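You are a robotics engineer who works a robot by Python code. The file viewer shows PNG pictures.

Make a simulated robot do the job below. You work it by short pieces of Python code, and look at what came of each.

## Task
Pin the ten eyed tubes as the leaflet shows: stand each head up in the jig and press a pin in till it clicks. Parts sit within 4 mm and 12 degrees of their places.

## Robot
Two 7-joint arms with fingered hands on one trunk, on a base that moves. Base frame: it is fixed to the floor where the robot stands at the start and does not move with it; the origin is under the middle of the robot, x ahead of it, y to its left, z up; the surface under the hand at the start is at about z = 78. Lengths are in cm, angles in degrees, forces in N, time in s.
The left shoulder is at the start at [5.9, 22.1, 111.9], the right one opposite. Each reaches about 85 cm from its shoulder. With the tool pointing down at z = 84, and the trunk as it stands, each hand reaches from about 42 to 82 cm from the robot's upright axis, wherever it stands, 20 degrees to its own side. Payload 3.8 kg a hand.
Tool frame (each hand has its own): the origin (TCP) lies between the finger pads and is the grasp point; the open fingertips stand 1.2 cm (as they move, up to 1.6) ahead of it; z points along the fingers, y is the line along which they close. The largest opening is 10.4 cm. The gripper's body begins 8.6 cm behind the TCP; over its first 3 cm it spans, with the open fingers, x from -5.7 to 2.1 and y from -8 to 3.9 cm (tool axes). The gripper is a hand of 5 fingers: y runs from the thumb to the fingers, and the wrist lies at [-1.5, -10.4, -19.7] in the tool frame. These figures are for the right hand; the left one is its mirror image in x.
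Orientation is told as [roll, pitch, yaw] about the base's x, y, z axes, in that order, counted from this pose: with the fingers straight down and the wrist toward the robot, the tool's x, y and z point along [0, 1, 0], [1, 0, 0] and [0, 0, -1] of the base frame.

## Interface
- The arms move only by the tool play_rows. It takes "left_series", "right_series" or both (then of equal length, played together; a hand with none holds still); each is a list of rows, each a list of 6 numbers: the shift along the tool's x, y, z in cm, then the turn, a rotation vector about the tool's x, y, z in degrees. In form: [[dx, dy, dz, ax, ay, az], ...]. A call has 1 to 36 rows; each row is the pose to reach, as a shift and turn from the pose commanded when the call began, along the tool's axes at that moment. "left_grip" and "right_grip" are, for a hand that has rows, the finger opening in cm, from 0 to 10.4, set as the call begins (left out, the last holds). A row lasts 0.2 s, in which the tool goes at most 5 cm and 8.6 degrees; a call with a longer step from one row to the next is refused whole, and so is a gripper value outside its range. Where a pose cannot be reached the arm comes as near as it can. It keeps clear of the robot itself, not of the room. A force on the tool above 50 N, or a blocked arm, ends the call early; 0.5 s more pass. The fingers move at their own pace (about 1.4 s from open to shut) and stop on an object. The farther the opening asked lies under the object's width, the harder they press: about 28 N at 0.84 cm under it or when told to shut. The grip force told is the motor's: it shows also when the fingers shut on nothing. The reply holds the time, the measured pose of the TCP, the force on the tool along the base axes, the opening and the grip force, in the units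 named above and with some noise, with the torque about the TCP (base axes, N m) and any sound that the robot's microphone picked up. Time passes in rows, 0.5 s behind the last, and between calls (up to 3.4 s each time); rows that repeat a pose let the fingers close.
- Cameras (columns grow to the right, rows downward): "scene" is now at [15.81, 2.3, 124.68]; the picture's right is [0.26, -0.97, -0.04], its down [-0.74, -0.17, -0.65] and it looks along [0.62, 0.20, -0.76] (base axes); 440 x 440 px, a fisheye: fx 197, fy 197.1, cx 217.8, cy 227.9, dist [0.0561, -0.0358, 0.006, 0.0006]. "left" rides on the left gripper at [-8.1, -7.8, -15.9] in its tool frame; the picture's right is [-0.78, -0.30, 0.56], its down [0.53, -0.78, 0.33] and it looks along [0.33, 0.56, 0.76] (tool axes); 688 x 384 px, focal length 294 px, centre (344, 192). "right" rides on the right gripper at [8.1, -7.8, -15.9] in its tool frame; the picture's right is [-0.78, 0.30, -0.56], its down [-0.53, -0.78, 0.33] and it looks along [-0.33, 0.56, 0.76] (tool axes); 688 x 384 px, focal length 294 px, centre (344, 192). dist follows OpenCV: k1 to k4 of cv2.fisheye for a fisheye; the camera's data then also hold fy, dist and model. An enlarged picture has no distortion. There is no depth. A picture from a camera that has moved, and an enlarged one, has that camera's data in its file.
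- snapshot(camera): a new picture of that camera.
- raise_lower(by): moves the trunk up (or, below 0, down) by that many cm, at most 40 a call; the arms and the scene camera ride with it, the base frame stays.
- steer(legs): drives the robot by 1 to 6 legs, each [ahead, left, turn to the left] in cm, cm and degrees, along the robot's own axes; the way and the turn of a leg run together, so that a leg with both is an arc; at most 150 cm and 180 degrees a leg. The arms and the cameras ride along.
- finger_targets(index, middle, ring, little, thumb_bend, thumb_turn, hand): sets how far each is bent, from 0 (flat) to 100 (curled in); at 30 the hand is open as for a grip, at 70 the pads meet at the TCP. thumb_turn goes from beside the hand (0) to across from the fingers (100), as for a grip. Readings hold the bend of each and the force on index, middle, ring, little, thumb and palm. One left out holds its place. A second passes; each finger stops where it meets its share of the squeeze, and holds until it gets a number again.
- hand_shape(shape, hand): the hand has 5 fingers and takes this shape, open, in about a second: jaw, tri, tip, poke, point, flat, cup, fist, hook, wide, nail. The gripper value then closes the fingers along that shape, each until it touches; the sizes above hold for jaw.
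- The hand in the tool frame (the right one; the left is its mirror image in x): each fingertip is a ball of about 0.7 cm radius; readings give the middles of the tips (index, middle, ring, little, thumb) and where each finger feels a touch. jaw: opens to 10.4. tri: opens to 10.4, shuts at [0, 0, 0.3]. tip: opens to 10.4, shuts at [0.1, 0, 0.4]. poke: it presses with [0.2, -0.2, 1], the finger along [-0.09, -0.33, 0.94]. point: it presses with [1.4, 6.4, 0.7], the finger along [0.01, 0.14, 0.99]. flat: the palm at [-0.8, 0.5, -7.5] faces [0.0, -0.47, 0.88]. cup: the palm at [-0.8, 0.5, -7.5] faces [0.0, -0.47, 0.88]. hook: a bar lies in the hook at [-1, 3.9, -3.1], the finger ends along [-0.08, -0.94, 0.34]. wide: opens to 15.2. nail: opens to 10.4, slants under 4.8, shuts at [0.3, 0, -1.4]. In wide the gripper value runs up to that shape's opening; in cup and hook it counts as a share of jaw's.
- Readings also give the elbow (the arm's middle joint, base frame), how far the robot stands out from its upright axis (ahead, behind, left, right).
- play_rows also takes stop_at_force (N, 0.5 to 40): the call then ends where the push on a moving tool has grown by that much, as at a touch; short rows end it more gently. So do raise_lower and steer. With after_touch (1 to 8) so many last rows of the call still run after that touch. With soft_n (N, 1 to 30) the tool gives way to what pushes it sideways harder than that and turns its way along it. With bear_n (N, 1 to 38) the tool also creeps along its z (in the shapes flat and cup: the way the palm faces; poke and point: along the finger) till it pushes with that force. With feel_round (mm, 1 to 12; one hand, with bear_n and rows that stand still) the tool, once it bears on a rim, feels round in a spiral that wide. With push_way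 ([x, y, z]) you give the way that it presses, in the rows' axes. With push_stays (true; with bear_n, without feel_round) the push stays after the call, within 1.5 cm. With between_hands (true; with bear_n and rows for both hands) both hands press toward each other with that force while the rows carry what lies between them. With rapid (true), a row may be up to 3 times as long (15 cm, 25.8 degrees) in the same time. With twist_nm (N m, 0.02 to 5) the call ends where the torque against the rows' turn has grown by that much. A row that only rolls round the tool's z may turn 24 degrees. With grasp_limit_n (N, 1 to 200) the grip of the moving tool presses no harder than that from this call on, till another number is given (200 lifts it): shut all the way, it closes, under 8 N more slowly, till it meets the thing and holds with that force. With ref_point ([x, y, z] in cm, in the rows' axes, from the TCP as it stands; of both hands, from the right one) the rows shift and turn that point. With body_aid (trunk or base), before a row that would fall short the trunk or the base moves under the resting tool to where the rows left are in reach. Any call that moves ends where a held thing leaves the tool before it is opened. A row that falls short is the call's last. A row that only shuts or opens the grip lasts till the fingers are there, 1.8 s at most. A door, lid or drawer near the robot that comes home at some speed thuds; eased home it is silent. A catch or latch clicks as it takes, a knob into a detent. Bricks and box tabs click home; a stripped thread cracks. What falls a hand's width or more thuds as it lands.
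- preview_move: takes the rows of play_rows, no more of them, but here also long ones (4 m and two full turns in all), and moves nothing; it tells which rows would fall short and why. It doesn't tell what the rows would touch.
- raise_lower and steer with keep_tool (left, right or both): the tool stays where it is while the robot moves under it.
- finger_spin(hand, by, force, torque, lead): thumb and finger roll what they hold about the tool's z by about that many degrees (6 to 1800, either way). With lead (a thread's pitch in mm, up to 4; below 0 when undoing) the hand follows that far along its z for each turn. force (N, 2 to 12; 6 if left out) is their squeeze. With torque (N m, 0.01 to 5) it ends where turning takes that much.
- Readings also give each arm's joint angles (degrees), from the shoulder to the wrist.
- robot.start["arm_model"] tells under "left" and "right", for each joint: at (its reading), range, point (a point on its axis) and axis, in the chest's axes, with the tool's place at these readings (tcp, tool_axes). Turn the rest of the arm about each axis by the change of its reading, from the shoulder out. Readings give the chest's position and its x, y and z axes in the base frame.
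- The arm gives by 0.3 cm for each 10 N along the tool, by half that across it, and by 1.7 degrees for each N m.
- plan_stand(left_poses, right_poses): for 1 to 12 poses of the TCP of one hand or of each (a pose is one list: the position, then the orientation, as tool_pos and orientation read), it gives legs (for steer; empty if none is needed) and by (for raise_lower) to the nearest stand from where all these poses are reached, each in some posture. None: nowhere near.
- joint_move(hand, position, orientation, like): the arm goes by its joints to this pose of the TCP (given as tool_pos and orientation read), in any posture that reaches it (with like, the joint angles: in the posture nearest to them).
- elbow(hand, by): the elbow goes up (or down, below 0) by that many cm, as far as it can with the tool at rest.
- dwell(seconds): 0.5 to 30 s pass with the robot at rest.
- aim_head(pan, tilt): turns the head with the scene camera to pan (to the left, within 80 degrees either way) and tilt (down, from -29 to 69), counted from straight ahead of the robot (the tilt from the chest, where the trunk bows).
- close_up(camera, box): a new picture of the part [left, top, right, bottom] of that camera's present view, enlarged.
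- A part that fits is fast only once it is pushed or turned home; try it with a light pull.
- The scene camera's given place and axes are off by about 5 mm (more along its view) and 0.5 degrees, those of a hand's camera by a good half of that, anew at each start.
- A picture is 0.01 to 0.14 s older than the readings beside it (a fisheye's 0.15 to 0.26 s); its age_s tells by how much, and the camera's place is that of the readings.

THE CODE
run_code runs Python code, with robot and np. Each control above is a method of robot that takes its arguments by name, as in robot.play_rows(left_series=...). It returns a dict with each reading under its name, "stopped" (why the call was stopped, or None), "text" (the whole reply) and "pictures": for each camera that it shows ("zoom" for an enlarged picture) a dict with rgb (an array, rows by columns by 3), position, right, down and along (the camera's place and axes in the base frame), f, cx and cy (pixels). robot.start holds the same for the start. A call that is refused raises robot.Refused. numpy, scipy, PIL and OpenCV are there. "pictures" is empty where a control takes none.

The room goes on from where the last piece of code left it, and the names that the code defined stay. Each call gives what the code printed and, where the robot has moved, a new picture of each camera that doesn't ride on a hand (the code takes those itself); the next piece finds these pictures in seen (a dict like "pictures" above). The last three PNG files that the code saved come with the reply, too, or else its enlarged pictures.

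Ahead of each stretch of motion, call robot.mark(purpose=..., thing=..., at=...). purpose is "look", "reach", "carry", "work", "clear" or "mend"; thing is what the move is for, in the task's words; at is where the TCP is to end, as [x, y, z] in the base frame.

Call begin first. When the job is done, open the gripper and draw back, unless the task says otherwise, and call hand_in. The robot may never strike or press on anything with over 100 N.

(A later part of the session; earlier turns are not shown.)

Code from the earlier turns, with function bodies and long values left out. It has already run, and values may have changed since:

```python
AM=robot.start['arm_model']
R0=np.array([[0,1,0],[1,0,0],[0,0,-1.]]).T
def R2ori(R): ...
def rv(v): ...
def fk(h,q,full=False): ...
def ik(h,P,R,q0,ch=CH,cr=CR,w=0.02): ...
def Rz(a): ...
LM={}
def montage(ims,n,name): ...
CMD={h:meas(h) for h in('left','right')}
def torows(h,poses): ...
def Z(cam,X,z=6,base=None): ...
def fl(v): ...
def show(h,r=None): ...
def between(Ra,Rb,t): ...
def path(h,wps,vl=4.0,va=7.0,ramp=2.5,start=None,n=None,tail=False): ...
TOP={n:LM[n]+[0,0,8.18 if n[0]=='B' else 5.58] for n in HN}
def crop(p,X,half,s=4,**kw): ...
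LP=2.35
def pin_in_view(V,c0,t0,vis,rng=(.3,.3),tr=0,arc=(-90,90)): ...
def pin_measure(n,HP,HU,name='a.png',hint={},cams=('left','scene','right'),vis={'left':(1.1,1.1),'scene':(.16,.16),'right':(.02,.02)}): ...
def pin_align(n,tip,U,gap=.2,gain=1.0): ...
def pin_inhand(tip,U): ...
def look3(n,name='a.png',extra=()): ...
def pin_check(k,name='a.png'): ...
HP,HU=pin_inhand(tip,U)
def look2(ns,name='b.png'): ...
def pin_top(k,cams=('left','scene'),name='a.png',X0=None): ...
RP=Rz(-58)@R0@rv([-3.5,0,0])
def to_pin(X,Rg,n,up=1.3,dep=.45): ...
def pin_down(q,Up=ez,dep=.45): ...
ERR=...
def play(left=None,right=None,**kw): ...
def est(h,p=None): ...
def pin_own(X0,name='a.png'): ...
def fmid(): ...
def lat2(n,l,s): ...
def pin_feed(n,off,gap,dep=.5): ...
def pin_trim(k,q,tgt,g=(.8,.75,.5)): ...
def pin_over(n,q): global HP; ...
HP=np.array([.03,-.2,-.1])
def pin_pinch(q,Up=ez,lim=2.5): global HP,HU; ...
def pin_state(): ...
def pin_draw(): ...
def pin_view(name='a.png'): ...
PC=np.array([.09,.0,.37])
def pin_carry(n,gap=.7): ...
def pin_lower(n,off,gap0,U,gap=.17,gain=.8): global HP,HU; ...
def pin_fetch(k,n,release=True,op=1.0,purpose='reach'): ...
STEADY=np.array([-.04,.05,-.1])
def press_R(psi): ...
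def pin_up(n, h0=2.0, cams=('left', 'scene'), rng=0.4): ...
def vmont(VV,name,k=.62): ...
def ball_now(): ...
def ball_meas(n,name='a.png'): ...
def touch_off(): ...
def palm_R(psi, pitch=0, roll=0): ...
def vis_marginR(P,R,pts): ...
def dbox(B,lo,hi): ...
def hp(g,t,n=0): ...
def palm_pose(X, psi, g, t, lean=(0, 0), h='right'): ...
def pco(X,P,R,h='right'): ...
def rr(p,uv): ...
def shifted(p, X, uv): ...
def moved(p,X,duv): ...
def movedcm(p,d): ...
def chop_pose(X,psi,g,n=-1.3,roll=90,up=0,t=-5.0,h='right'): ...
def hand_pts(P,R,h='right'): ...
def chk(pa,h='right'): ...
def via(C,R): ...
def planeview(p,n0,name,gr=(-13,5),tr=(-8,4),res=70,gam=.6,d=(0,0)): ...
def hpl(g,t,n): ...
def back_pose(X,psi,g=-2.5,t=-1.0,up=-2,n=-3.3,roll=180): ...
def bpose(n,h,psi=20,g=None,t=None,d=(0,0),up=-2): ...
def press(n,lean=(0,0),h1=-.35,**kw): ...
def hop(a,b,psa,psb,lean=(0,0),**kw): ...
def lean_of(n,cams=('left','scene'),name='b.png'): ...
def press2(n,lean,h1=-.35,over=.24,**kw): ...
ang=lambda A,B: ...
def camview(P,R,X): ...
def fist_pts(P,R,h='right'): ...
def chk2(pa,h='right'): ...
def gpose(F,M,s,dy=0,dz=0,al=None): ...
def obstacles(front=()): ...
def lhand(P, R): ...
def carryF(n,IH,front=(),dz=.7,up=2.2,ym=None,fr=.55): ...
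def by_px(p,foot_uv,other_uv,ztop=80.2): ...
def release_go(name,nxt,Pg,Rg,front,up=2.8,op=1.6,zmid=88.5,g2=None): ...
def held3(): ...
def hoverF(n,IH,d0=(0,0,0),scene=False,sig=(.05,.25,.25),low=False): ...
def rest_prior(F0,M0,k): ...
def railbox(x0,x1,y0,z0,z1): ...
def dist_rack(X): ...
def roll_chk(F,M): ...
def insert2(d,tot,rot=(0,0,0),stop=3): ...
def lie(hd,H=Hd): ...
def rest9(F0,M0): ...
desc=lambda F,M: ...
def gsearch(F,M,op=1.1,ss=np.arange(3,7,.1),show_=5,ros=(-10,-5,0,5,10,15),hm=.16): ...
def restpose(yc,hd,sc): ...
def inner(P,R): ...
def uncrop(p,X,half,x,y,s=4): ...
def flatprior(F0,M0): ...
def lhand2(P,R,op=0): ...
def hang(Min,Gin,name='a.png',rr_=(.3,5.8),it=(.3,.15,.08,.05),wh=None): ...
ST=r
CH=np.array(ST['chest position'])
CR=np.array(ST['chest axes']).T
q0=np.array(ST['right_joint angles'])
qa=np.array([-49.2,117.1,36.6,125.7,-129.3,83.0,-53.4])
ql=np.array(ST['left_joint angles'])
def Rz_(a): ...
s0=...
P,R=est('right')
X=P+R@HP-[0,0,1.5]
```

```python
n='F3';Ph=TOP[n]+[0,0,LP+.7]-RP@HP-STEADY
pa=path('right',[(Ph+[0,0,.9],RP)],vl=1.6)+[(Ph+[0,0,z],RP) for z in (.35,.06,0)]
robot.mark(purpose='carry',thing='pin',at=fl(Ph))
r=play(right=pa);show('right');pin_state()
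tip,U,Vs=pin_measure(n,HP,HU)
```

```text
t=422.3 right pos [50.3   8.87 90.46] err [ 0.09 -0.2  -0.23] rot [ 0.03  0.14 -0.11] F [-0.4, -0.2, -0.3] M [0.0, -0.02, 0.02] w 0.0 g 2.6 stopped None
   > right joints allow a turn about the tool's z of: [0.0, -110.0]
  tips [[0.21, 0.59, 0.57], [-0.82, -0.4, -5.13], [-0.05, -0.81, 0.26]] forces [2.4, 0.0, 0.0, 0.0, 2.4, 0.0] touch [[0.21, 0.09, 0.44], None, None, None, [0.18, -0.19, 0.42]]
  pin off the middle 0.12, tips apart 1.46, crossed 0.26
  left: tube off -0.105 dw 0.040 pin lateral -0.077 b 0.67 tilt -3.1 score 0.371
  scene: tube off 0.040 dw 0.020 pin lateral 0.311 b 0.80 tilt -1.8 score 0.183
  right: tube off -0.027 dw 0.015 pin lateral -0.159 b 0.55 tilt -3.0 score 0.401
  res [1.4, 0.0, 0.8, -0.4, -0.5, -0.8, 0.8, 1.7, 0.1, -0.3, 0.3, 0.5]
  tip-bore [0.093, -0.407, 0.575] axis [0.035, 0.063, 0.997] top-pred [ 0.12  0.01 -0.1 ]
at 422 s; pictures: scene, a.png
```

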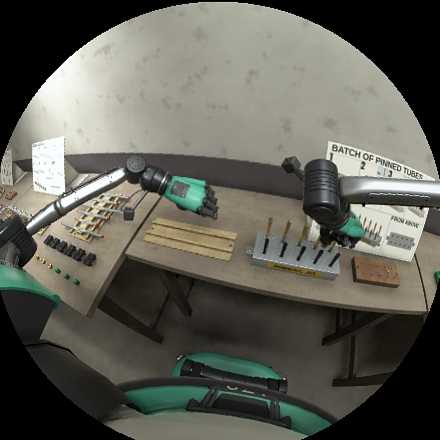

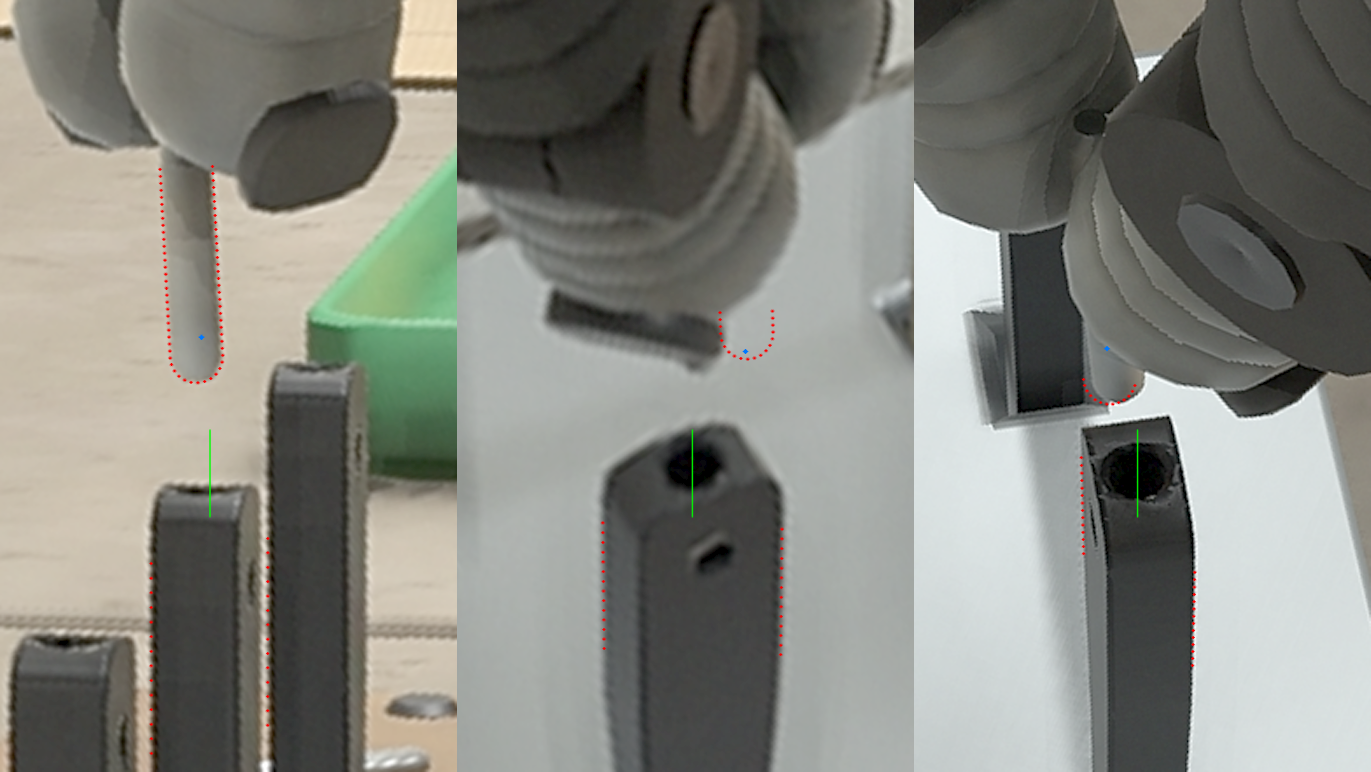

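```python
U=np.array([.054,0,1]);U/=np.linalg.norm(U)
print(STEADY,ERR['right'][-1])
tip=TOP[n]+[.08,-.14,.61];HP,HU=pin_inhand(tip,U)
Pn,Rn=pin_align(n,tip,U,gap=.2,gain=.6);Pc,Rc=CMD['right']
pa=[(Pc+(Pn-Pc)*[.7,.7,.25],between(Rc,Rn,.7)),(Pc+(Pn-Pc)*[1,1,.65],Rn),(Pc+(Pn-Pc)*[1,1,.95],Rn),(Pn,Rn)]
t_=robot.preview_move(right_series=torows('right',pa))['text'].split('\n')[0];print(t_)
if t_.startswith('every'):
    r=play(right=pa);show('right');tip,U,Vs=pin_measure(n,HP,HU)
```

```text
[-0.04  0.05 -0.1 ] [ 0.09 -0.2  -0.23]
every row is in reach
t=423.7 right pos [50.09  9.01 90.11] err [ 0.03 -0.2  -0.17] rot [-0.   -0.03  0.11] F [-0.5, 0.3, -0.1] M [0.03, -0.01, 0.0] w 0.0 g 2.6 stopped None
   > right joints allow a turn about the tool's z of: [0.0, -110.0]
  tips [[0.21, 0.59, 0.57], [-0.82, -0.4, -5.13], [-0.05, -0.81, 0.26]] forces [2.4, 0.0, 0.0, 0.1, 2.5, 0.0] touch [[0.17, 0.1, 0.35], None, None, None, [0.04, -0.2, 0.39]]
  left: tube off -0.085 dw 0.040 pin lateral -0.061 b 0.24 tilt -0.8 score 0.383
  scene: tube off 0.035 dw 0.020 pin lateral 0.046 b 0.33 tilt -0.8 score 0.279
  right: tube off 0.008 dw -0.045 pin lateral -0.168 b 0.25 tilt -0.4 score 0.354
  res [-1.9, -0.0, 0.3, 0.5, -0.1, 1.8, 0.2, 0.7, -0.1, 0.1, -0.1, 0.6]
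  tip-bore [0.115, -0.136, 0.18] axis [0.001, 0.068, 0.998] top-pred [ 0.05 -0.    0.02]
at 424 s; pictures: scene, a.png
```

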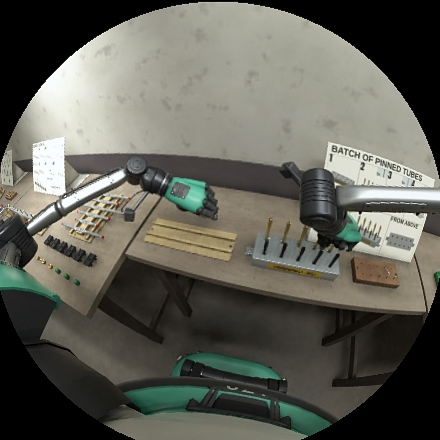

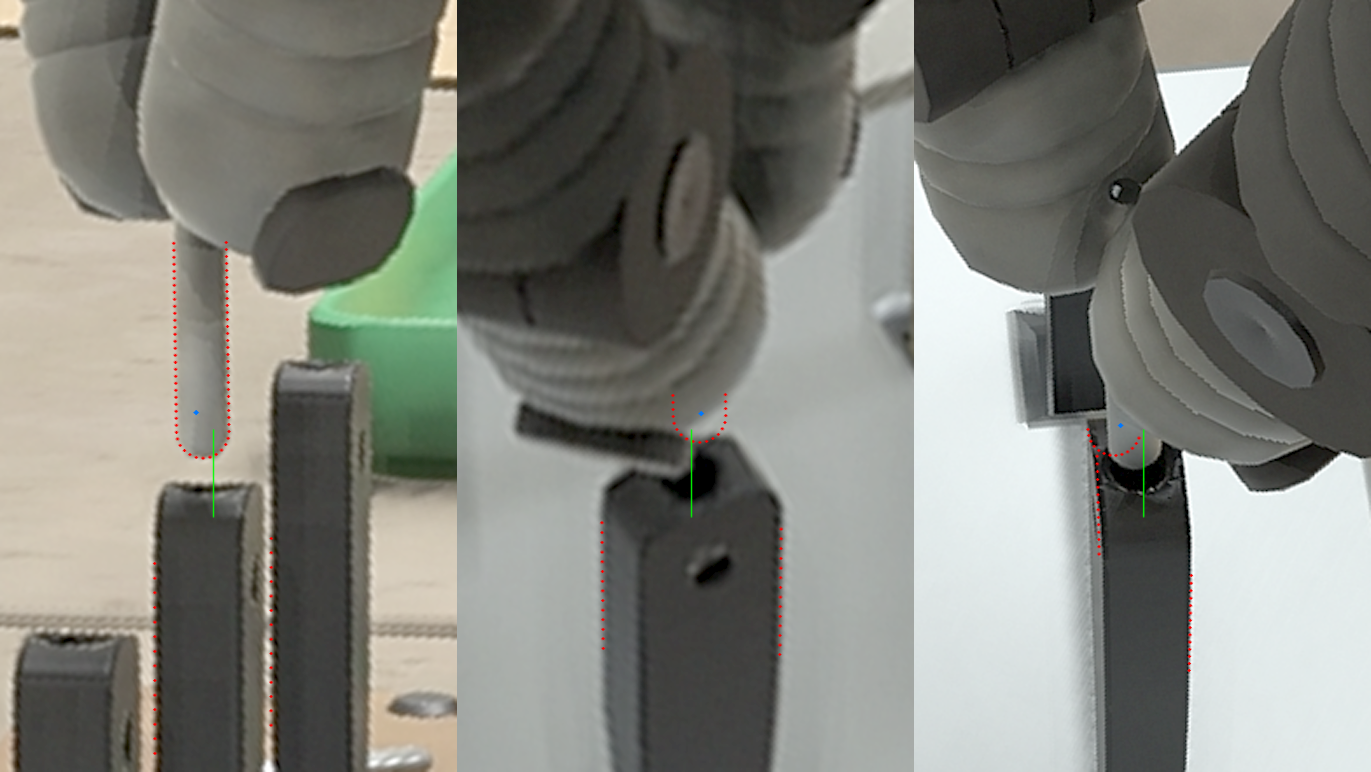

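```python
Vs=pin_feed(n,(.04,.01),.18,dep=.55)
```

```text
t=425.0 right pos [50.05  9.07 89.61] err [ 0.03 -0.13  0.06] rot [-0.   -0.03  0.11] F [-0.1, 1.1, 1.6] M [-0.01, -0.01, -0.01] w 0.0 g 2.9 stopped None
   > right joints allow a turn about the tool's z of: [0.0, -110.0]
  tips [[0.21, 0.59, 0.57], [-0.82, -0.4, -5.13], [-0.05, -0.81, 0.26]] forces [2.7, 0.0, 0.1, 0.0, 2.6, 0.0] touch [[0.27, 0.01, 0.32], None, None, None, [0.12, -0.11, 0.4]]
  depth 0.42
[np.float64(-0.2), np.float64(-0.05), np.float64(-0.02)]
at 425 s; pictures: scene, a.png
```

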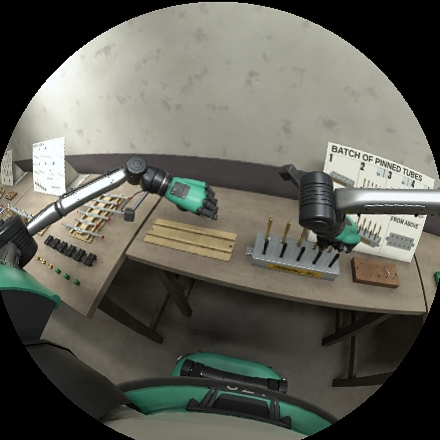

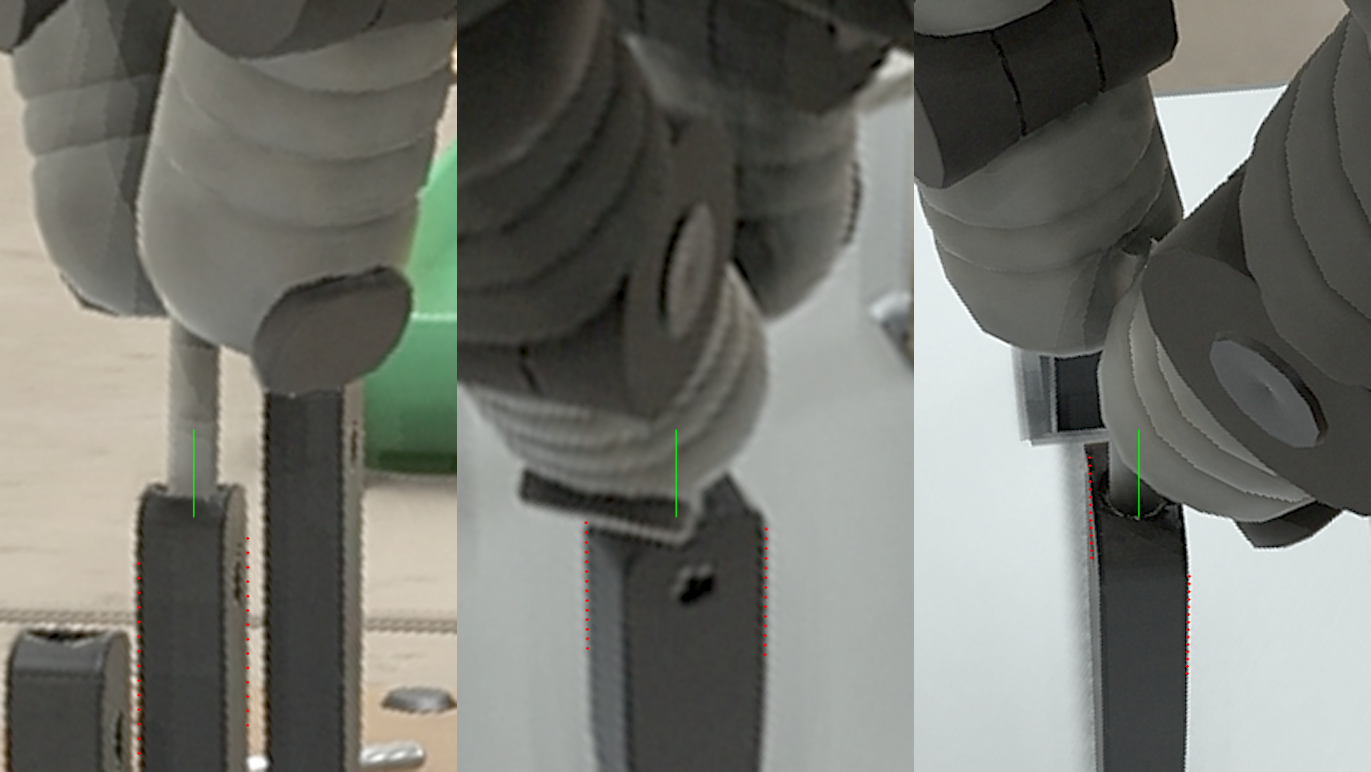

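```python
qn=np.array(ST['right_joint angles']);print(qn)
def wfk(q):
    p,r_,J=fk('right',q,True);return CR@p+CH,CR@r_,[CR@j+CH for j in J]
Pg=LM['pf2']-[0,0,.45]-RP@PC
qE=ik('right',Pg+[-1,0,9],RP,np.array([125,60,-140,125,-125,85,-55]),CH,CR);print('E',qE)
qF=ik('right',TOP['F0']+[0,0,2],RP,qE[0],CH,CR);print('F0',qF)
for S,Rs in [(np.array([49,-3,97.]),RP),(np.array([48,-14,97.]),RP),(np.array([46,-14,97.]),Rz(-30)@R0)]:
    s=ik('right',S,Rs,qn,CH,CR);print('S',S,s[0].round(0),round(s[1],2))
    for t in np.linspace(0,1,9):
        p,r_,J=wfk(s[0]+(qE[0]-s[0])*t);print('  ',p.round(0),R2ori(r_).round(0) if hasattr(R2ori(r_),'round') else R2ori(r_),'elbow',J[3].round(0))
print(AM['right']['axis'][:3],AM['right']['point'][:3])
```

```text
[ -62.9  146.9   65.7  121.4 -110.4  103.   -35.7]
E (array([  93.86,   81.26,  -89.  ,  130.35, -132.63,   98.69,  -74.82]), np.float64(0.0022580961784122553), np.float64(13.650448035604455), array([ 18.19, -27.06, 111.69]))
F0 (array([ 124.21,    1.94, -117.9 ,   99.38,  -90.  ,   95.57,  -31.8 ]), np.float64(0.001153054644585935), np.float64(19.428399258336), array([ 38.07,   2.96, 123.28]))
S [49. -3. 97.] [ -25.  131.   38.  131. -100.   89.  -53.] 0.0
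   [49. -3. 97.] [  0.  -3. -58.] elbow [ 24. -19. 128.]
   [ 49. -11.  99.] [  2.  -8. -67.] elbow [ 19. -22. 128.]
   [ 47. -18. 100.] [  3.  -8. -74.] elbow [ 15. -24. 126.]
   [ 45. -21.  99.] [  4.  -6. -79.] elbow [ 12. -26. 124.]
   [ 44. -23.  96.] [  4.  -3. -80.] elbow [ 10. -27. 120.]
   [ 44. -22.  94.] [  4.  -0. -78.] elbow [ 11. -28. 116.]
   [ 46. -19.  92.] [  3.   1. -73.] elbow [ 12. -28. 113.]
   [ 47. -16.  91.] [  2.   0. -66.] elbow [ 15. -28. 112.]
   [ 49. -13.  91.] [  0.  -3. -58.] elbow [ 18. -27. 112.]
S [ 48. -14.  97.] [   2.  120.    7.  132. -109.   81.  -69.] 0.0
   [ 48. -14.  97.] [ -0.  -3. -58.] elbow [ 16. -24. 127.]
   [ 47. -18.  97.] [  2.  -3. -64.] elbow [ 13. -25. 125.]
   [ 46. -20.  96.] [  3.  -2. -68.] elbow [ 11. -26. 122.]
   [ 45. -21.  94.] [  3.  -0. -70.] elbow [ 10. -27. 119.]
   [ 45. -20.  93.] [  4.   1. -70.] elbow [ 10. -28. 116.]
   [ 46. -19.  91.] [  4.   2. -69.] elbow [ 12. -28. 114.]
   [ 47. -17.  91.] [  3.   2. -66.] elbow [ 13. -28. 112.]
   [ 48. -15.  90.] [  2.   0. -62.] elbow [ 16. -28. 112.]
   [ 49. -13.  91.] [  0.  -3. -58.] elbow [ 18. -27. 112.]
S [ 46. -14.  97.] [ -25.   77.   47.  138. -123.   91. -116.] 0.0
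   [ 46. -14.  97.] [  0.   0. -30.] elbow [ 10. -28. 107.]
   [ 47. -12.  96.] [  2.   2. -32.] elbow [ 12. -27. 107.]
   [ 48. -11.  95.] [  3.   3. -34.] elbow [ 13. -27. 107.]
   [ 48. -10.  94.] [  4.   4. -37.] elbow [ 15. -27. 107.]
   [49. -9. 93.] [  3.   4. -40.] elbow [ 16. -27. 108.]
   [49. -9. 92.] [  2.   3. -43.] elbow [ 17. -27. 108.]
   [ 49. -10.  92.] [  1.   1. -48.] elbow [ 18. -27. 109.]
   [ 49. -11.  91.] [  0.  -1. -53.] elbow [ 18. -27. 111.]
   [ 49. -13.  91.] [  0.  -3. -58.] elbow [ 18. -27. 112.]
[[0.0, -1.0, -0.0001], [0.3339, 0.0001, -0.9426], [0.9245, -0.1949, 0.3275]] [[3.97, -15.22, 0.02], [3.97, -22.12, 0.02], [12.07, -23.83, 2.89]]
at 425 s; pictures: none, as the robot has not moved
```

```python
k='pf2';Pg=LM[k]-[0,0,.45]-RP@PC
Pc,Rc=CMD['right']
robot.mark(purpose='clear',thing='pin',at=[49.5,-1.5,94.5])
r=play(right=[CMD['right']],right_grip=1.0)
pa=path('right',[(Pc+[0,-.05,1.9],Rc),(np.array([49.9,6.5,93.2]),RP),(np.array([49.5,-1.5,94.5]),RP)],vl=4)
r=play(right=pa)
E_=Pg+[-.2,0,6];qE=ik('right',E_,RP,qE[0],CH,CR);qs=np.array(r['right_joint angles']);print(qs,qE)
print([wfk(qs+(qE[0]-qs)*t)[0].round(0).tolist() for t in np.linspace(0,1,9)])
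look2(['F3']);
```

```text
t=426.4 right pos [50.06  9.07 89.56] err [ 0.04 -0.13  0.01] rot [-0.   -0.03  0.11] F [0.4, -0.1, 0.2] M [0.01, -0.01, 0.0] w 0.78 g 0.1 stopped None
   > left_mean force: [-0.24, 0.29, 0.0]
   > right_mean force: [-0.11, -0.03, 0.54]
   > right joints allow a turn about the tool's z of: [0.0, -110.0]
t=428.1 right pos [49.33 -1.38 94.35] err [-0.17  0.12 -0.15] rot [0.17 0.11 0.2 ] F [0.0, 1.1, 0.3] M [0.02, 0.04, 0.0] w 0.79 g 0.0 stopped None
   > right joints allow a turn about the tool's z of: [250.0, -90.0]
[ -42.   127.6   52.4  130.1 -107.9   96.9  -51. ] (array([  90.71,   79.36,  -91.14,  127.83, -136.08,   95.58,  -72.64]), np.float64(0.0020218134716769435), np.float64(16.169624647917956), array([ 19.04, -26.81, 111.03]))
[[49.0, -1.0, 95.0], [50.0, -10.0, 97.0], [48.0, -17.0, 98.0], [46.0, -22.0, 97.0], [45.0, -24.0, 94.0], [45.0, -23.0, 91.0], [46.0, -20.0, 89.0], [48.0, -16.0, 88.0], [50.0, -13.0, 88.0]]
at 428 s; pictures: scene, b.png
```

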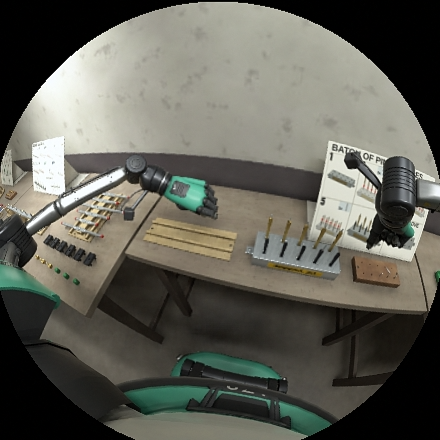

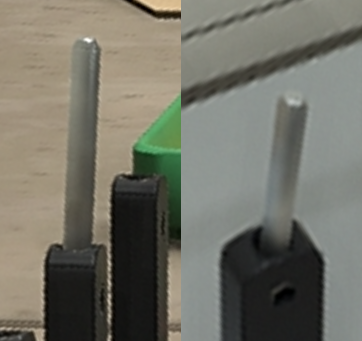

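```python
robot.mark(purpose='reach',thing='pin',at=fl(Pg))
r=robot.joint_move(hand='right',position=fl(E_),orientation=fl(R2ori(RP)),like=fl(qE[0]));ST=r
print(r['stopped'],r['right_tool_pos'],r['right_orientation'],r['right_joint angles'],r['time'])
CH=np.array(ST['chest position']);CR=np.array(ST['chest axes']).T
print(r['text'][-600:])
```

```text
None [50.11, -13.29, 87.69] [0.1, -3.4, -58.1] [85.7, 79.3, -86.0, 127.7, -136.6, 96.1, -73.1] 432.6
d: [64.0, 93.0, 95.0, 96.0, 66.0, 100.0]
right_finger forces: [0.0, 0.0, 0.0, 0.1, 0.0, 0.0]
right_fingertips: [[0.22, 1.2, 0.46], [-0.9, -0.38, -4.72], [-2.55, -0.72, -5.65], [-3.68, -0.82, -6.2], [0.01, -1.32, 0.33]]
right_joint angles: [85.7, 79.3, -86.0, 127.7, -136.6, 96.1, -73.1]
right_elbow: [19.11, -26.99, 110.38]
trunk travel left (down, up): [-20.3, 25.3]
robot x, y, heading: [4.82, 23.08, 0.0]
stands out: [53.0, 36.3, 54.9, 57.0]
chest position: [6.89, 23.35, 113.14]
chest axes: [[0.986, 0.0001, -0.1666], [-0.0001, 1.0, 0.0001], [0.1666, -0.0001, 0.986]]
head pan, tilt: [15.0, 39.5]
at 433 s; pictures: scene
```

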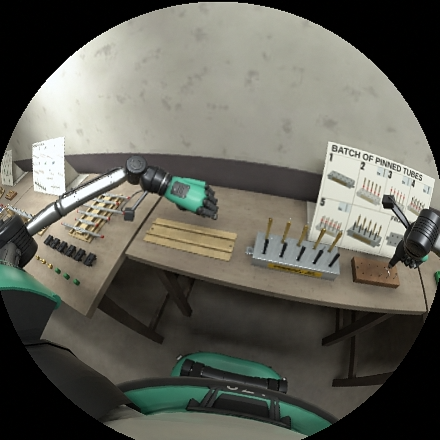

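```python
CMD['right']=(E_.copy(),RP.copy());ERR['right']=[]
t_=robot.preview_move(right_series=torows('right',[(Pg,RP),(np.array([50,-3,90.6]),RP),(np.array([50,2,93.1]),RP),(np.array([50,20,93.1]),RP),(TOP['F0']+[0,0,1.7],RP)]))['text'].split('\n')[0];print(t_)
if t_.startswith('every'):
    r=play(right=path('right',[(Pg+[0,0,1.4],RP)],vl=2.2,tail=True),right_grip=1.0);q=pin_own(LM[k],'b.png');P,R=est('right')
    q=.5*q+.5*(R.T@(LM[k]-P)+[-.03,.06,0])
    tgt=pin_down(q);q=pin_own(LM[k]);print('off',q-tgt)
```

```text
every row is in reach
t=434.0 right pos [ 50.44 -13.3   83.23] err [ 0.18 -0.02  0.13] rot [ 0.14 -0.03 -0.09] F [0.1, 0.2, 0.0] M [-0.01, -0.04, -0.02] w 0.79 g 0.0 stopped None
   > right joints allow a turn about the tool's z of: [270.0, -70.0]
  pin in tool: own [-0.07 -0.06  1.4 ] pose [-0.02 -0.14  1.41] score 0.22
t=435.4 right pos [ 50.14 -13.29  81.52] err [ 0.01  0.06 -0.09] rot [ 0.14 -0.03 -0.09] F [0.9, 0.2, -0.5] M [0.03, -0.05, -0.03] w 0.79 g 0.1 stopped None
   > right joints allow a turn about the tool's z of: [270.0, -80.0]
  tips [[0.22, 1.2, 0.46], [-0.9, -0.38, -4.72], [0.01, -1.32, 0.33]] forces [0.0, 0.0, 0.0, 0.0, 0.2, 0.1] touch None
  pin in tool: own [ 0.08  0.17 -0.17] pose [ 0.17  0.03 -0.16] score 0.33
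off [-0.01  0.14 -0.09]
at 435 s; pictures: scene, b.png, a.png
```

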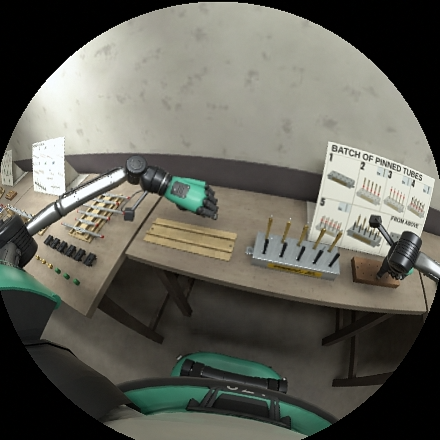

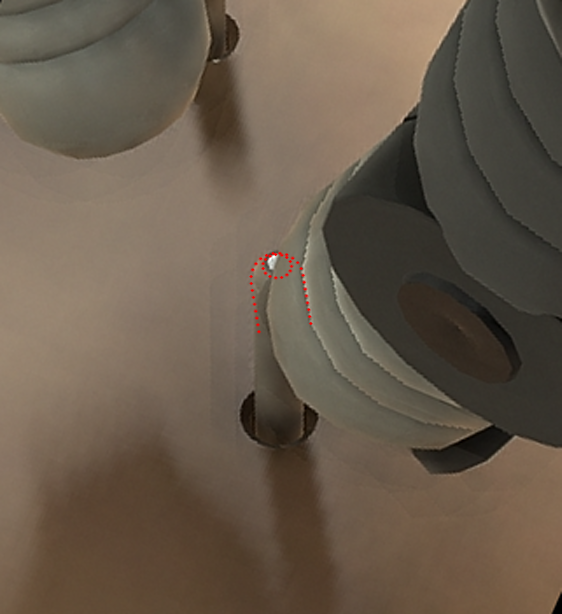

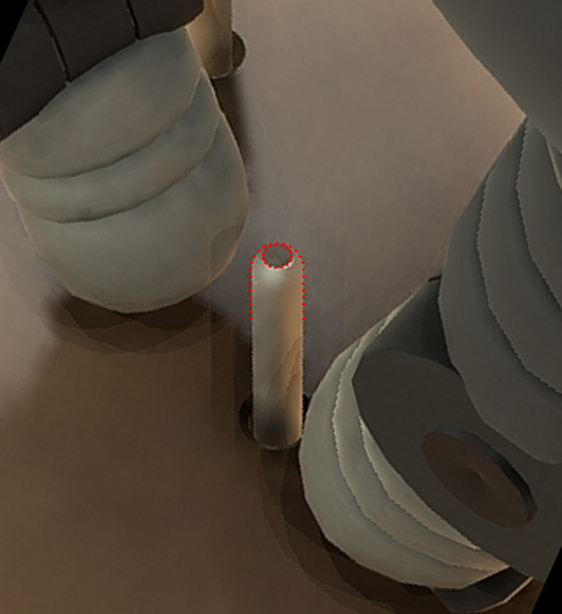

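```python
pin_pinch(q)
f=ST['right_finger forces']
if min(f[0],f[4])>.8: ok=pin_draw();print(ok)
pin_view()
```

```text
t=436.4 right pos [ 50.14 -13.33  81.52] err [ 0.01  0.02 -0.09] rot [ 0.14 -0.03 -0.09] F [1.2, -0.3, 0.1] M [0.02, -0.02, 0.01] w 0.0 g 2.8 stopped None
   > left_mean force: [0.01, -0.06, 0.15]
   > right_mean force: [0.01, -0.14, 0.11]
   > right joints allow a turn about the tool's z of: [270.0, -80.0]
  tips [[0.16, 0.56, 0.38], [-0.86, -0.38, -4.95], [0.05, -0.92, 0.41]] forces [2.8, 0.0, 0.1, 0.1, 2.7, 0.0] touch [[0.16, 0.04, 0.33], None, None, None, [0.08, -0.29, 0.31]]
  pin off the middle 0.01, tips apart 1.48, crossed 0.11
t=437.7 right pos [ 50.21 -13.2   82.92] err [0.08 0.15 0.01] rot [ 0.14 -0.03 -0.09] F [0.4, 0.1, 0.0] M [-0.02, 0.0, -0.01] w 0.0 g 3.2 stopped None
   > right joints allow a turn about the tool's z of: [270.0, -70.0]
  tips [[0.16, 0.56, 0.38], [-0.91, -0.39, -5.18], [0.05, -0.92, 0.41]] forces [2.8, 0.0, 0.1, 0.1, 2.9, 0.1] touch [[0.18, -0.02, 0.41], None, None, None, [0.14, -0.29, 0.29]]
  pin off the middle 0.06, tips apart 1.48, crossed 0.11
True
at 438 s; pictures: scene, a.png
```

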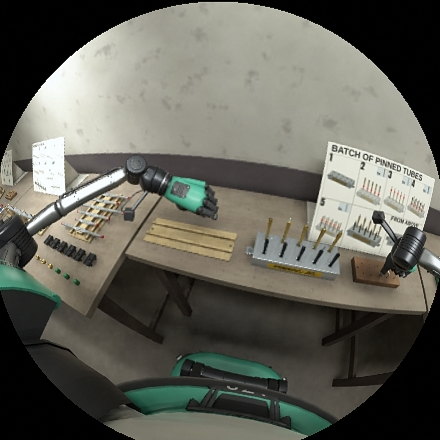

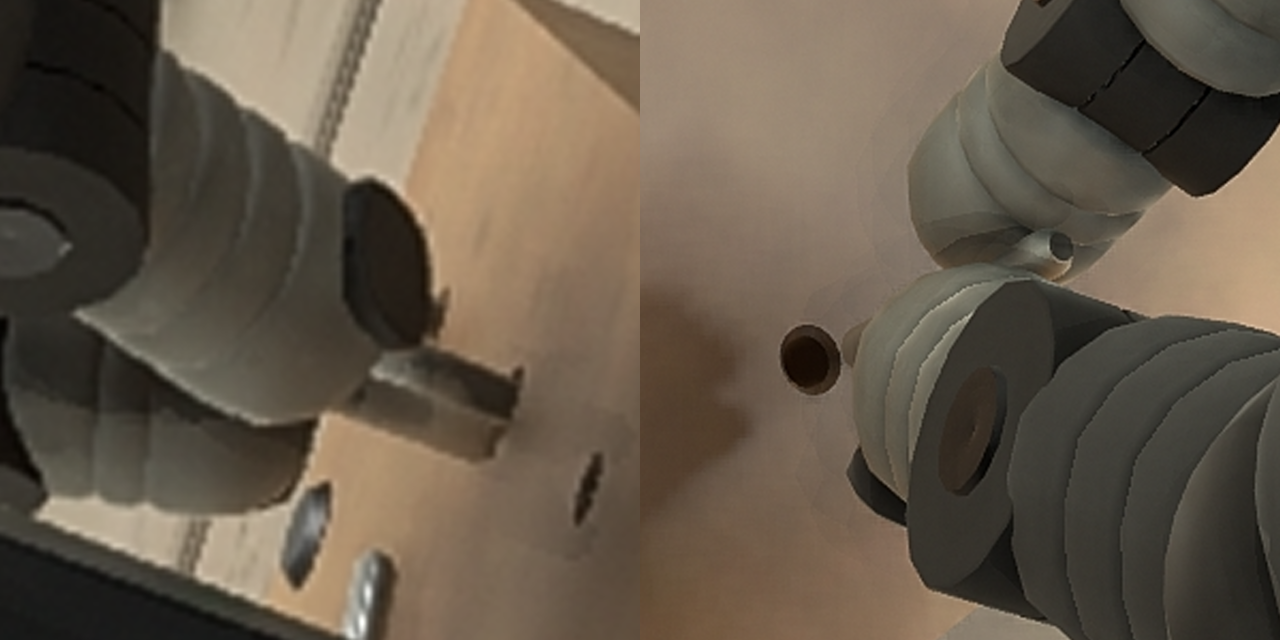

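```python
n='F0';tip,U,Vs=pin_over(n,q);print(ST['right_joint angles'])
```

```text
t=441.1 right pos [50.54 22.92 90.46] err [-0.09  0.09 -0.17] rot [ 0.14 -0.03 -0.09] F [0.5, -0.1, -1.0] M [0.02, -0.03, -0.02] w 0.0 g 2.7 stopped None
   > right joints allow a turn about the tool's z of: [240.0, -120.0]
  tips [[0.16, 0.56, 0.38], [-0.91, -0.39, -5.18], [0.05, -0.92, 0.41]] forces [2.7, 0.1, 0.0, 0.1, 2.7, 0.0] touch [[0.12, 0.01, 0.51], None, None, None, [0.1, -0.31, 0.35]]
  pin off the middle 0.00, tips apart 1.48, crossed 0.11
  left: tube off -0.107 dw 0.005 pin lateral -0.115 b 0.84 tilt -1.5 score 0.398
  scene: tube off 0.003 dw 0.015 pin lateral 0.160 b 0.59 tilt -1.1 score 0.177
  right: tube off -0.077 dw 0.005 pin lateral -0.215 b 0.47 tilt 1.4 score 0.431
  res [-0.5, -0.1, 0.7, 0.3, 0.4, 0.9, 0.8, 1.7, 0.1, 0.1, -0.0, 0.8]
  tip-bore [0.161, -0.191, 0.773] axis [-0.004, 0.095, 0.996] top-pred [0.12 0.01 0.04]
[118.8, 5.5, -111.2, 99.8, -95.4, 102.8, -32.5]
at 441 s; pictures: scene, a.png
```

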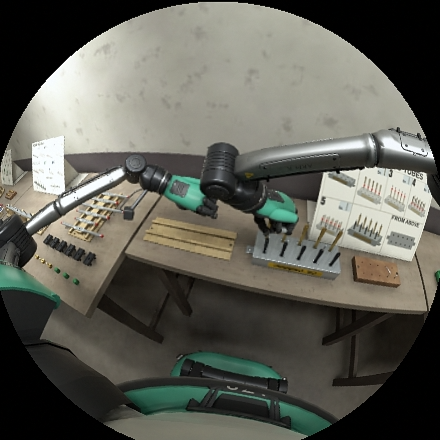

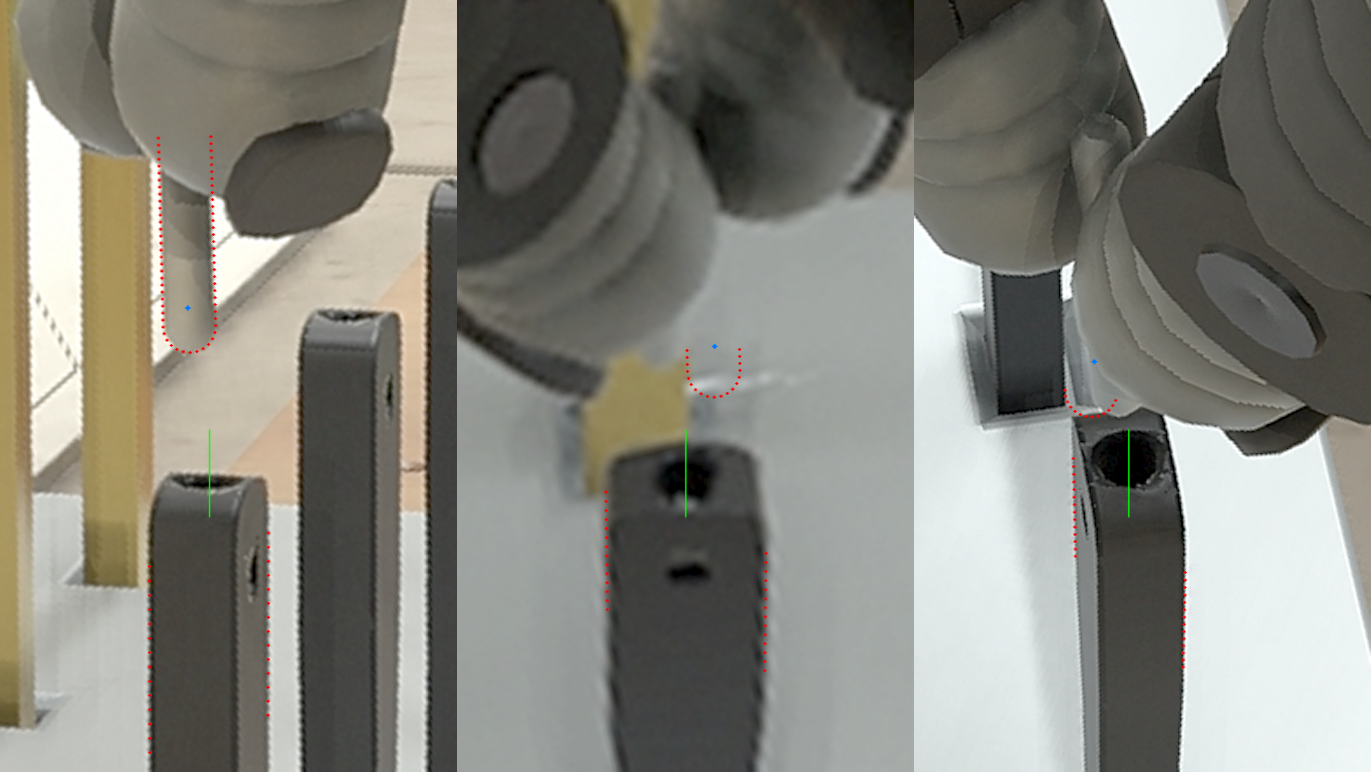

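```python
def lower2(n,off,gap0,U,gap=.2,gain=.6,k=1.0):
    global HP,HU
    U=np.array(U,float);U/=np.linalg.norm(U);tip=TOP[n]+np.r_[off,gap0];HP,HU=pin_inhand(tip,U)
    Pn,Rn=pin_align(n,tip,U,gap=gap,gain=gain);Pc,Rc=CMD['right'];Pn[:2]+=(1-k)*np.array(off)
    pa=[(Pc+(Pn-Pc)*[.7,.7,.25],between(Rc,Rn,.7)),(Pc+(Pn-Pc)*[1,1,.65],Rn),(Pc+(Pn-Pc)*[1,1,.95],Rn),(Pn,Rn)]
    r=play(right=pa);show('right');return pin_measure(n,HP,HU)
tip,U,Vs=lower2(n,(.12,.03),.77,(.02,0,1),gap=.17,k=.85)
```

```text
t=442.2 right pos [50.41 22.83 89.91] err [-0.09  0.02 -0.12] rot [ 0.18  0.21 -0.07] F [-0.3, -0.2, 0.2] M [0.0, -0.02, -0.04] w 0.0 g 2.4 stopped None
   > right joints allow a turn about the tool's z of: [230.0, -120.0]
  tips [[0.16, 0.56, 0.38], [-0.91, -0.39, -5.18], [0.05, -0.92, 0.41]] forces [2.6, 0.0, 0.0, 0.0, 2.8, 0.1] touch [[0.13, -0.02, 0.4], None, None, None, [0.09, -0.29, 0.31]]
  left: tube off -0.107 dw 0.005 pin lateral 0.029 b 0.28 tilt -2.6 score 0.344
  scene: tube off 0.005 dw 0.010 pin lateral 0.263 b 0.29 tilt -1.4 score 0.199
  right: tube off -0.062 dw 0.005 pin lateral -0.130 b 0.41 tilt -0.6 score 0.283
  res [-1.4, 0.0, 0.5, 0.5, -0.2, 1.6, 0.1, 1.2, -0.0, 0.0, 0.0, 1.0]
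  tip-bore [0.049, -0.294, 0.191] axis [0.016, 0.114, 0.993] top-pred [ 0.08 -0.    0.01]
at 442 s; pictures: scene, a.png
```

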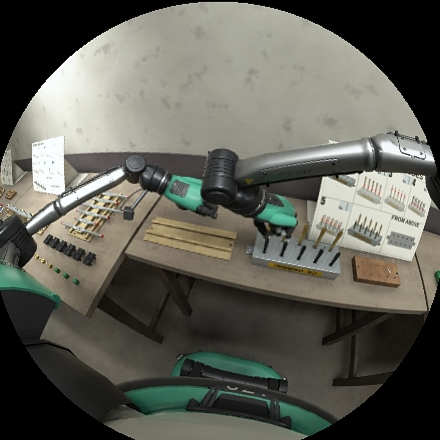

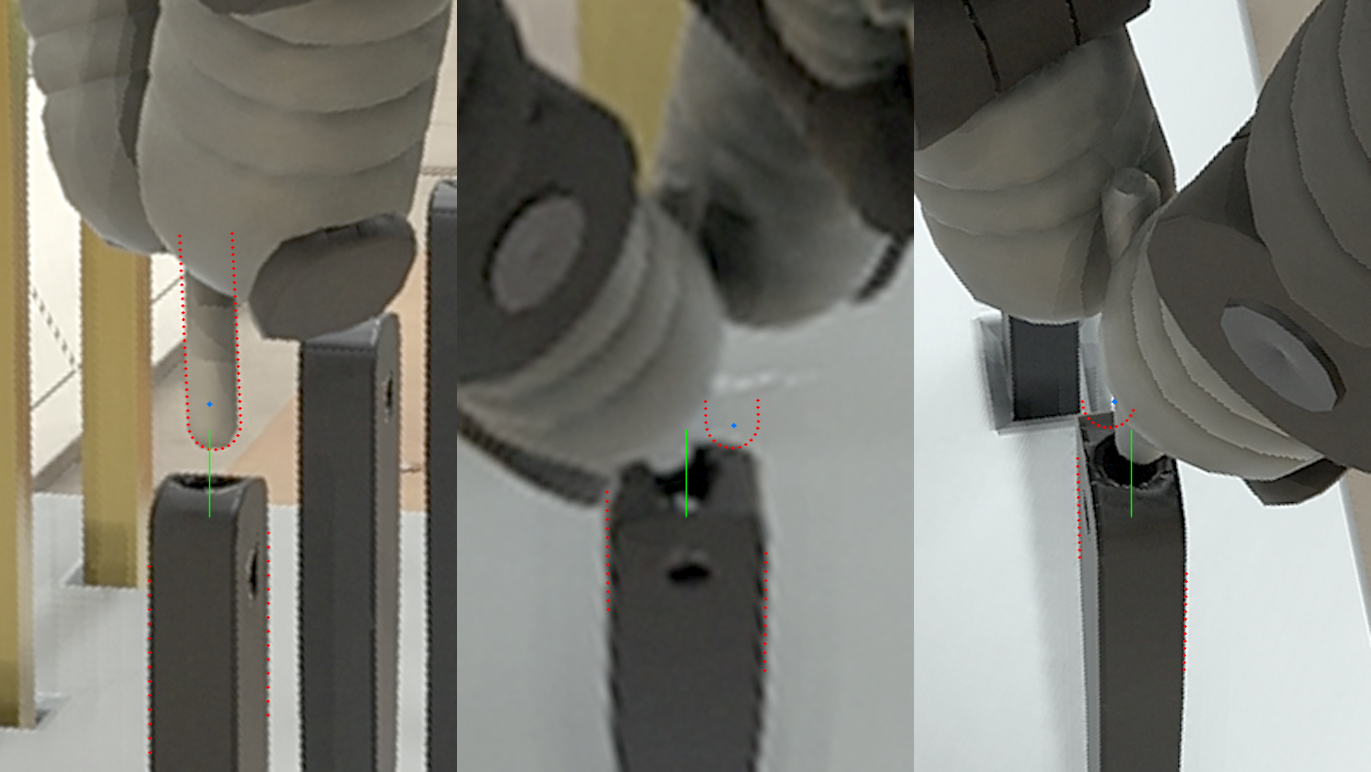

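```python
Vs=pin_feed(n,(-.035,.06),.19,dep=.5)
```

```text
t=443.5 right pos [50.49 22.75 89.45] err [-0.05  0.    0.11] rot [ 0.23  0.13 -0.06] F [0.2, -0.1, 0.1] M [0.01, -0.02, 0.01] w 0.0 g 3.1 stopped None
   > right joints allow a turn about the tool's z of: [230.0, -120.0]
  tips [[0.16, 0.56, 0.38], [-0.91, -0.39, -5.18], [0.05, -0.92, 0.41]] forces [2.8, 0.0, 0.0, 0.2, 2.9, 0.0] touch [[0.14, -0.01, 0.49], None, None, None, [0.05, -0.22, 0.24]]
  depth 0.42
[np.float64(-0.2), np.float64(-0.01), np.float64(-0.06)]
at 443 s; pictures: scene, a.png
```

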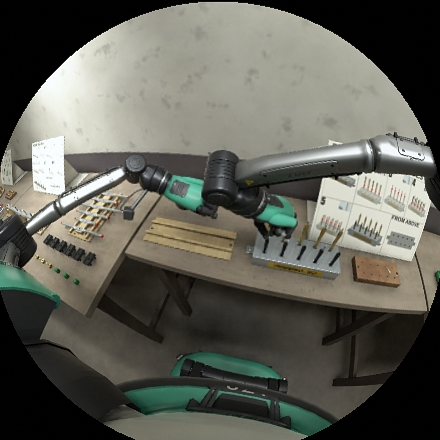

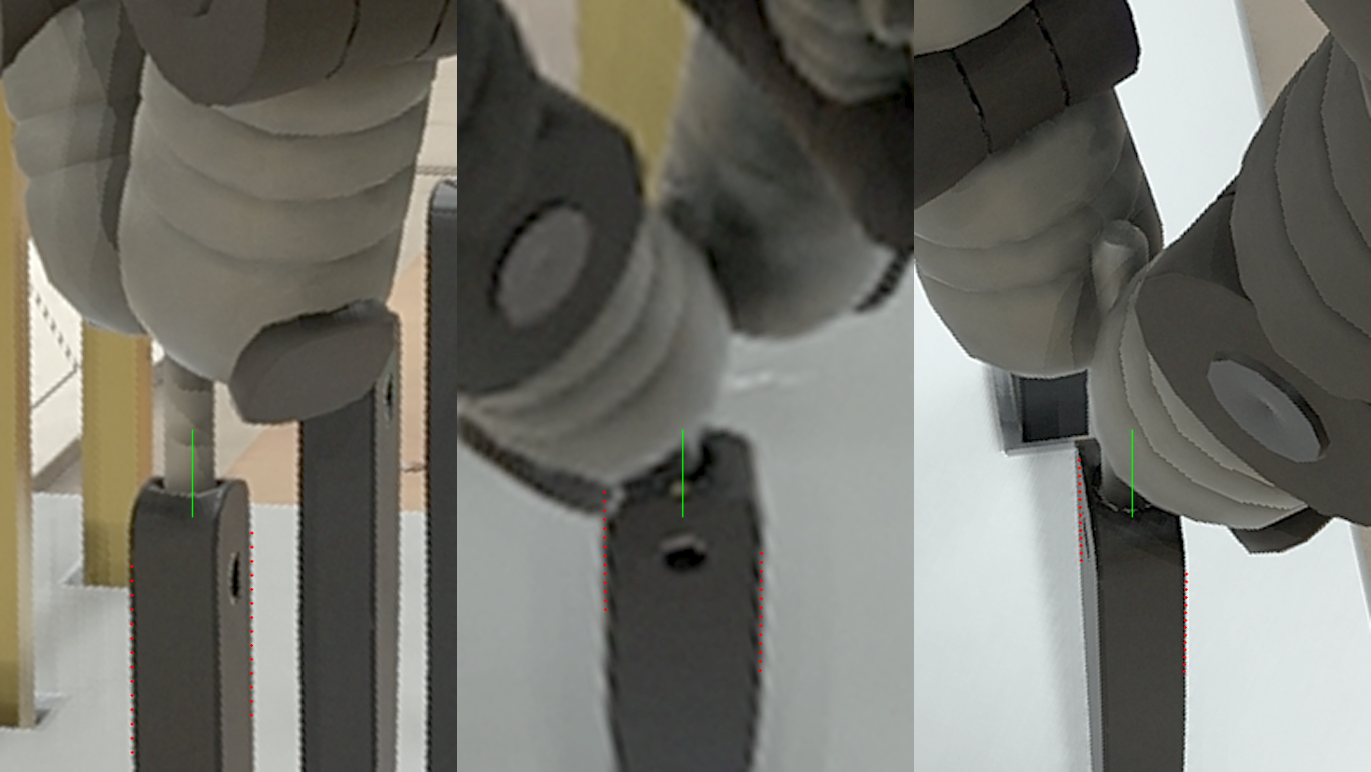

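```python
k='pf3';q,tgt=pin_fetch(k,'F0');print(ST['right_joint angles']);look2(['F0'],'c.png');
```

```text
t=445.2 right pos [50.48 22.9  89.27] err [-0.06  0.15 -0.07] rot [ 0.23  0.13 -0.06] F [-0.7, 0.2, -0.4] M [-0.03, 0.04, 0.01] w 1.08 g 0.0 stopped None
   > left_mean force: [-0.07, 0.04, -0.11]
   > right_mean force: [0.06, 0.17, 0.3]
   > right joints allow a turn about the tool's z of: [230.0, -120.0]
t=448.5 right pos [ 50.28 -16.32  83.11] err [ 0.09 -0.04  0.01] rot [ 0.11 -0.17  0.01] F [0.4, -0.3, 0.5] M [0.0, 0.0, 0.04] w 1.07 g 0.1 stopped None
   > right joints allow a turn about the tool's z of: [270.0, -70.0]
  pin in tool: own [0.08 0.03 1.28] pose [ 0.06 -0.04  1.3 ] score 0.29
t=449.7 right pos [ 50.23 -16.25  81.6 ] err [ 0.03  0.12 -0.13] rot [ 0.11 -0.17  0.01] F [0.0, 0.2, -0.6] M [-0.01, -0.03, -0.01] w 1.07 g 0.1 stopped None
   > right joints allow a turn about the tool's z of: [270.0, -70.0]
  tips [[0.07, 1.25, 0.43], [-0.83, -0.37, -4.65], [0.09, -1.33, 0.3]] forces [0.1, 0.0, 0.0, 0.1, 0.0, 0.0] touch None
  pin in tool: own [ 0.02  0.08 -0.13] pose [ 0.09  0.01 -0.11] score 0.31
off [-0.07  0.05 -0.05]
[113.5, 78.8, -126.0, 123.0, -140.0, 82.7, -67.1]
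at 450 s; pictures: scene, b.png, a.png, c.png
```

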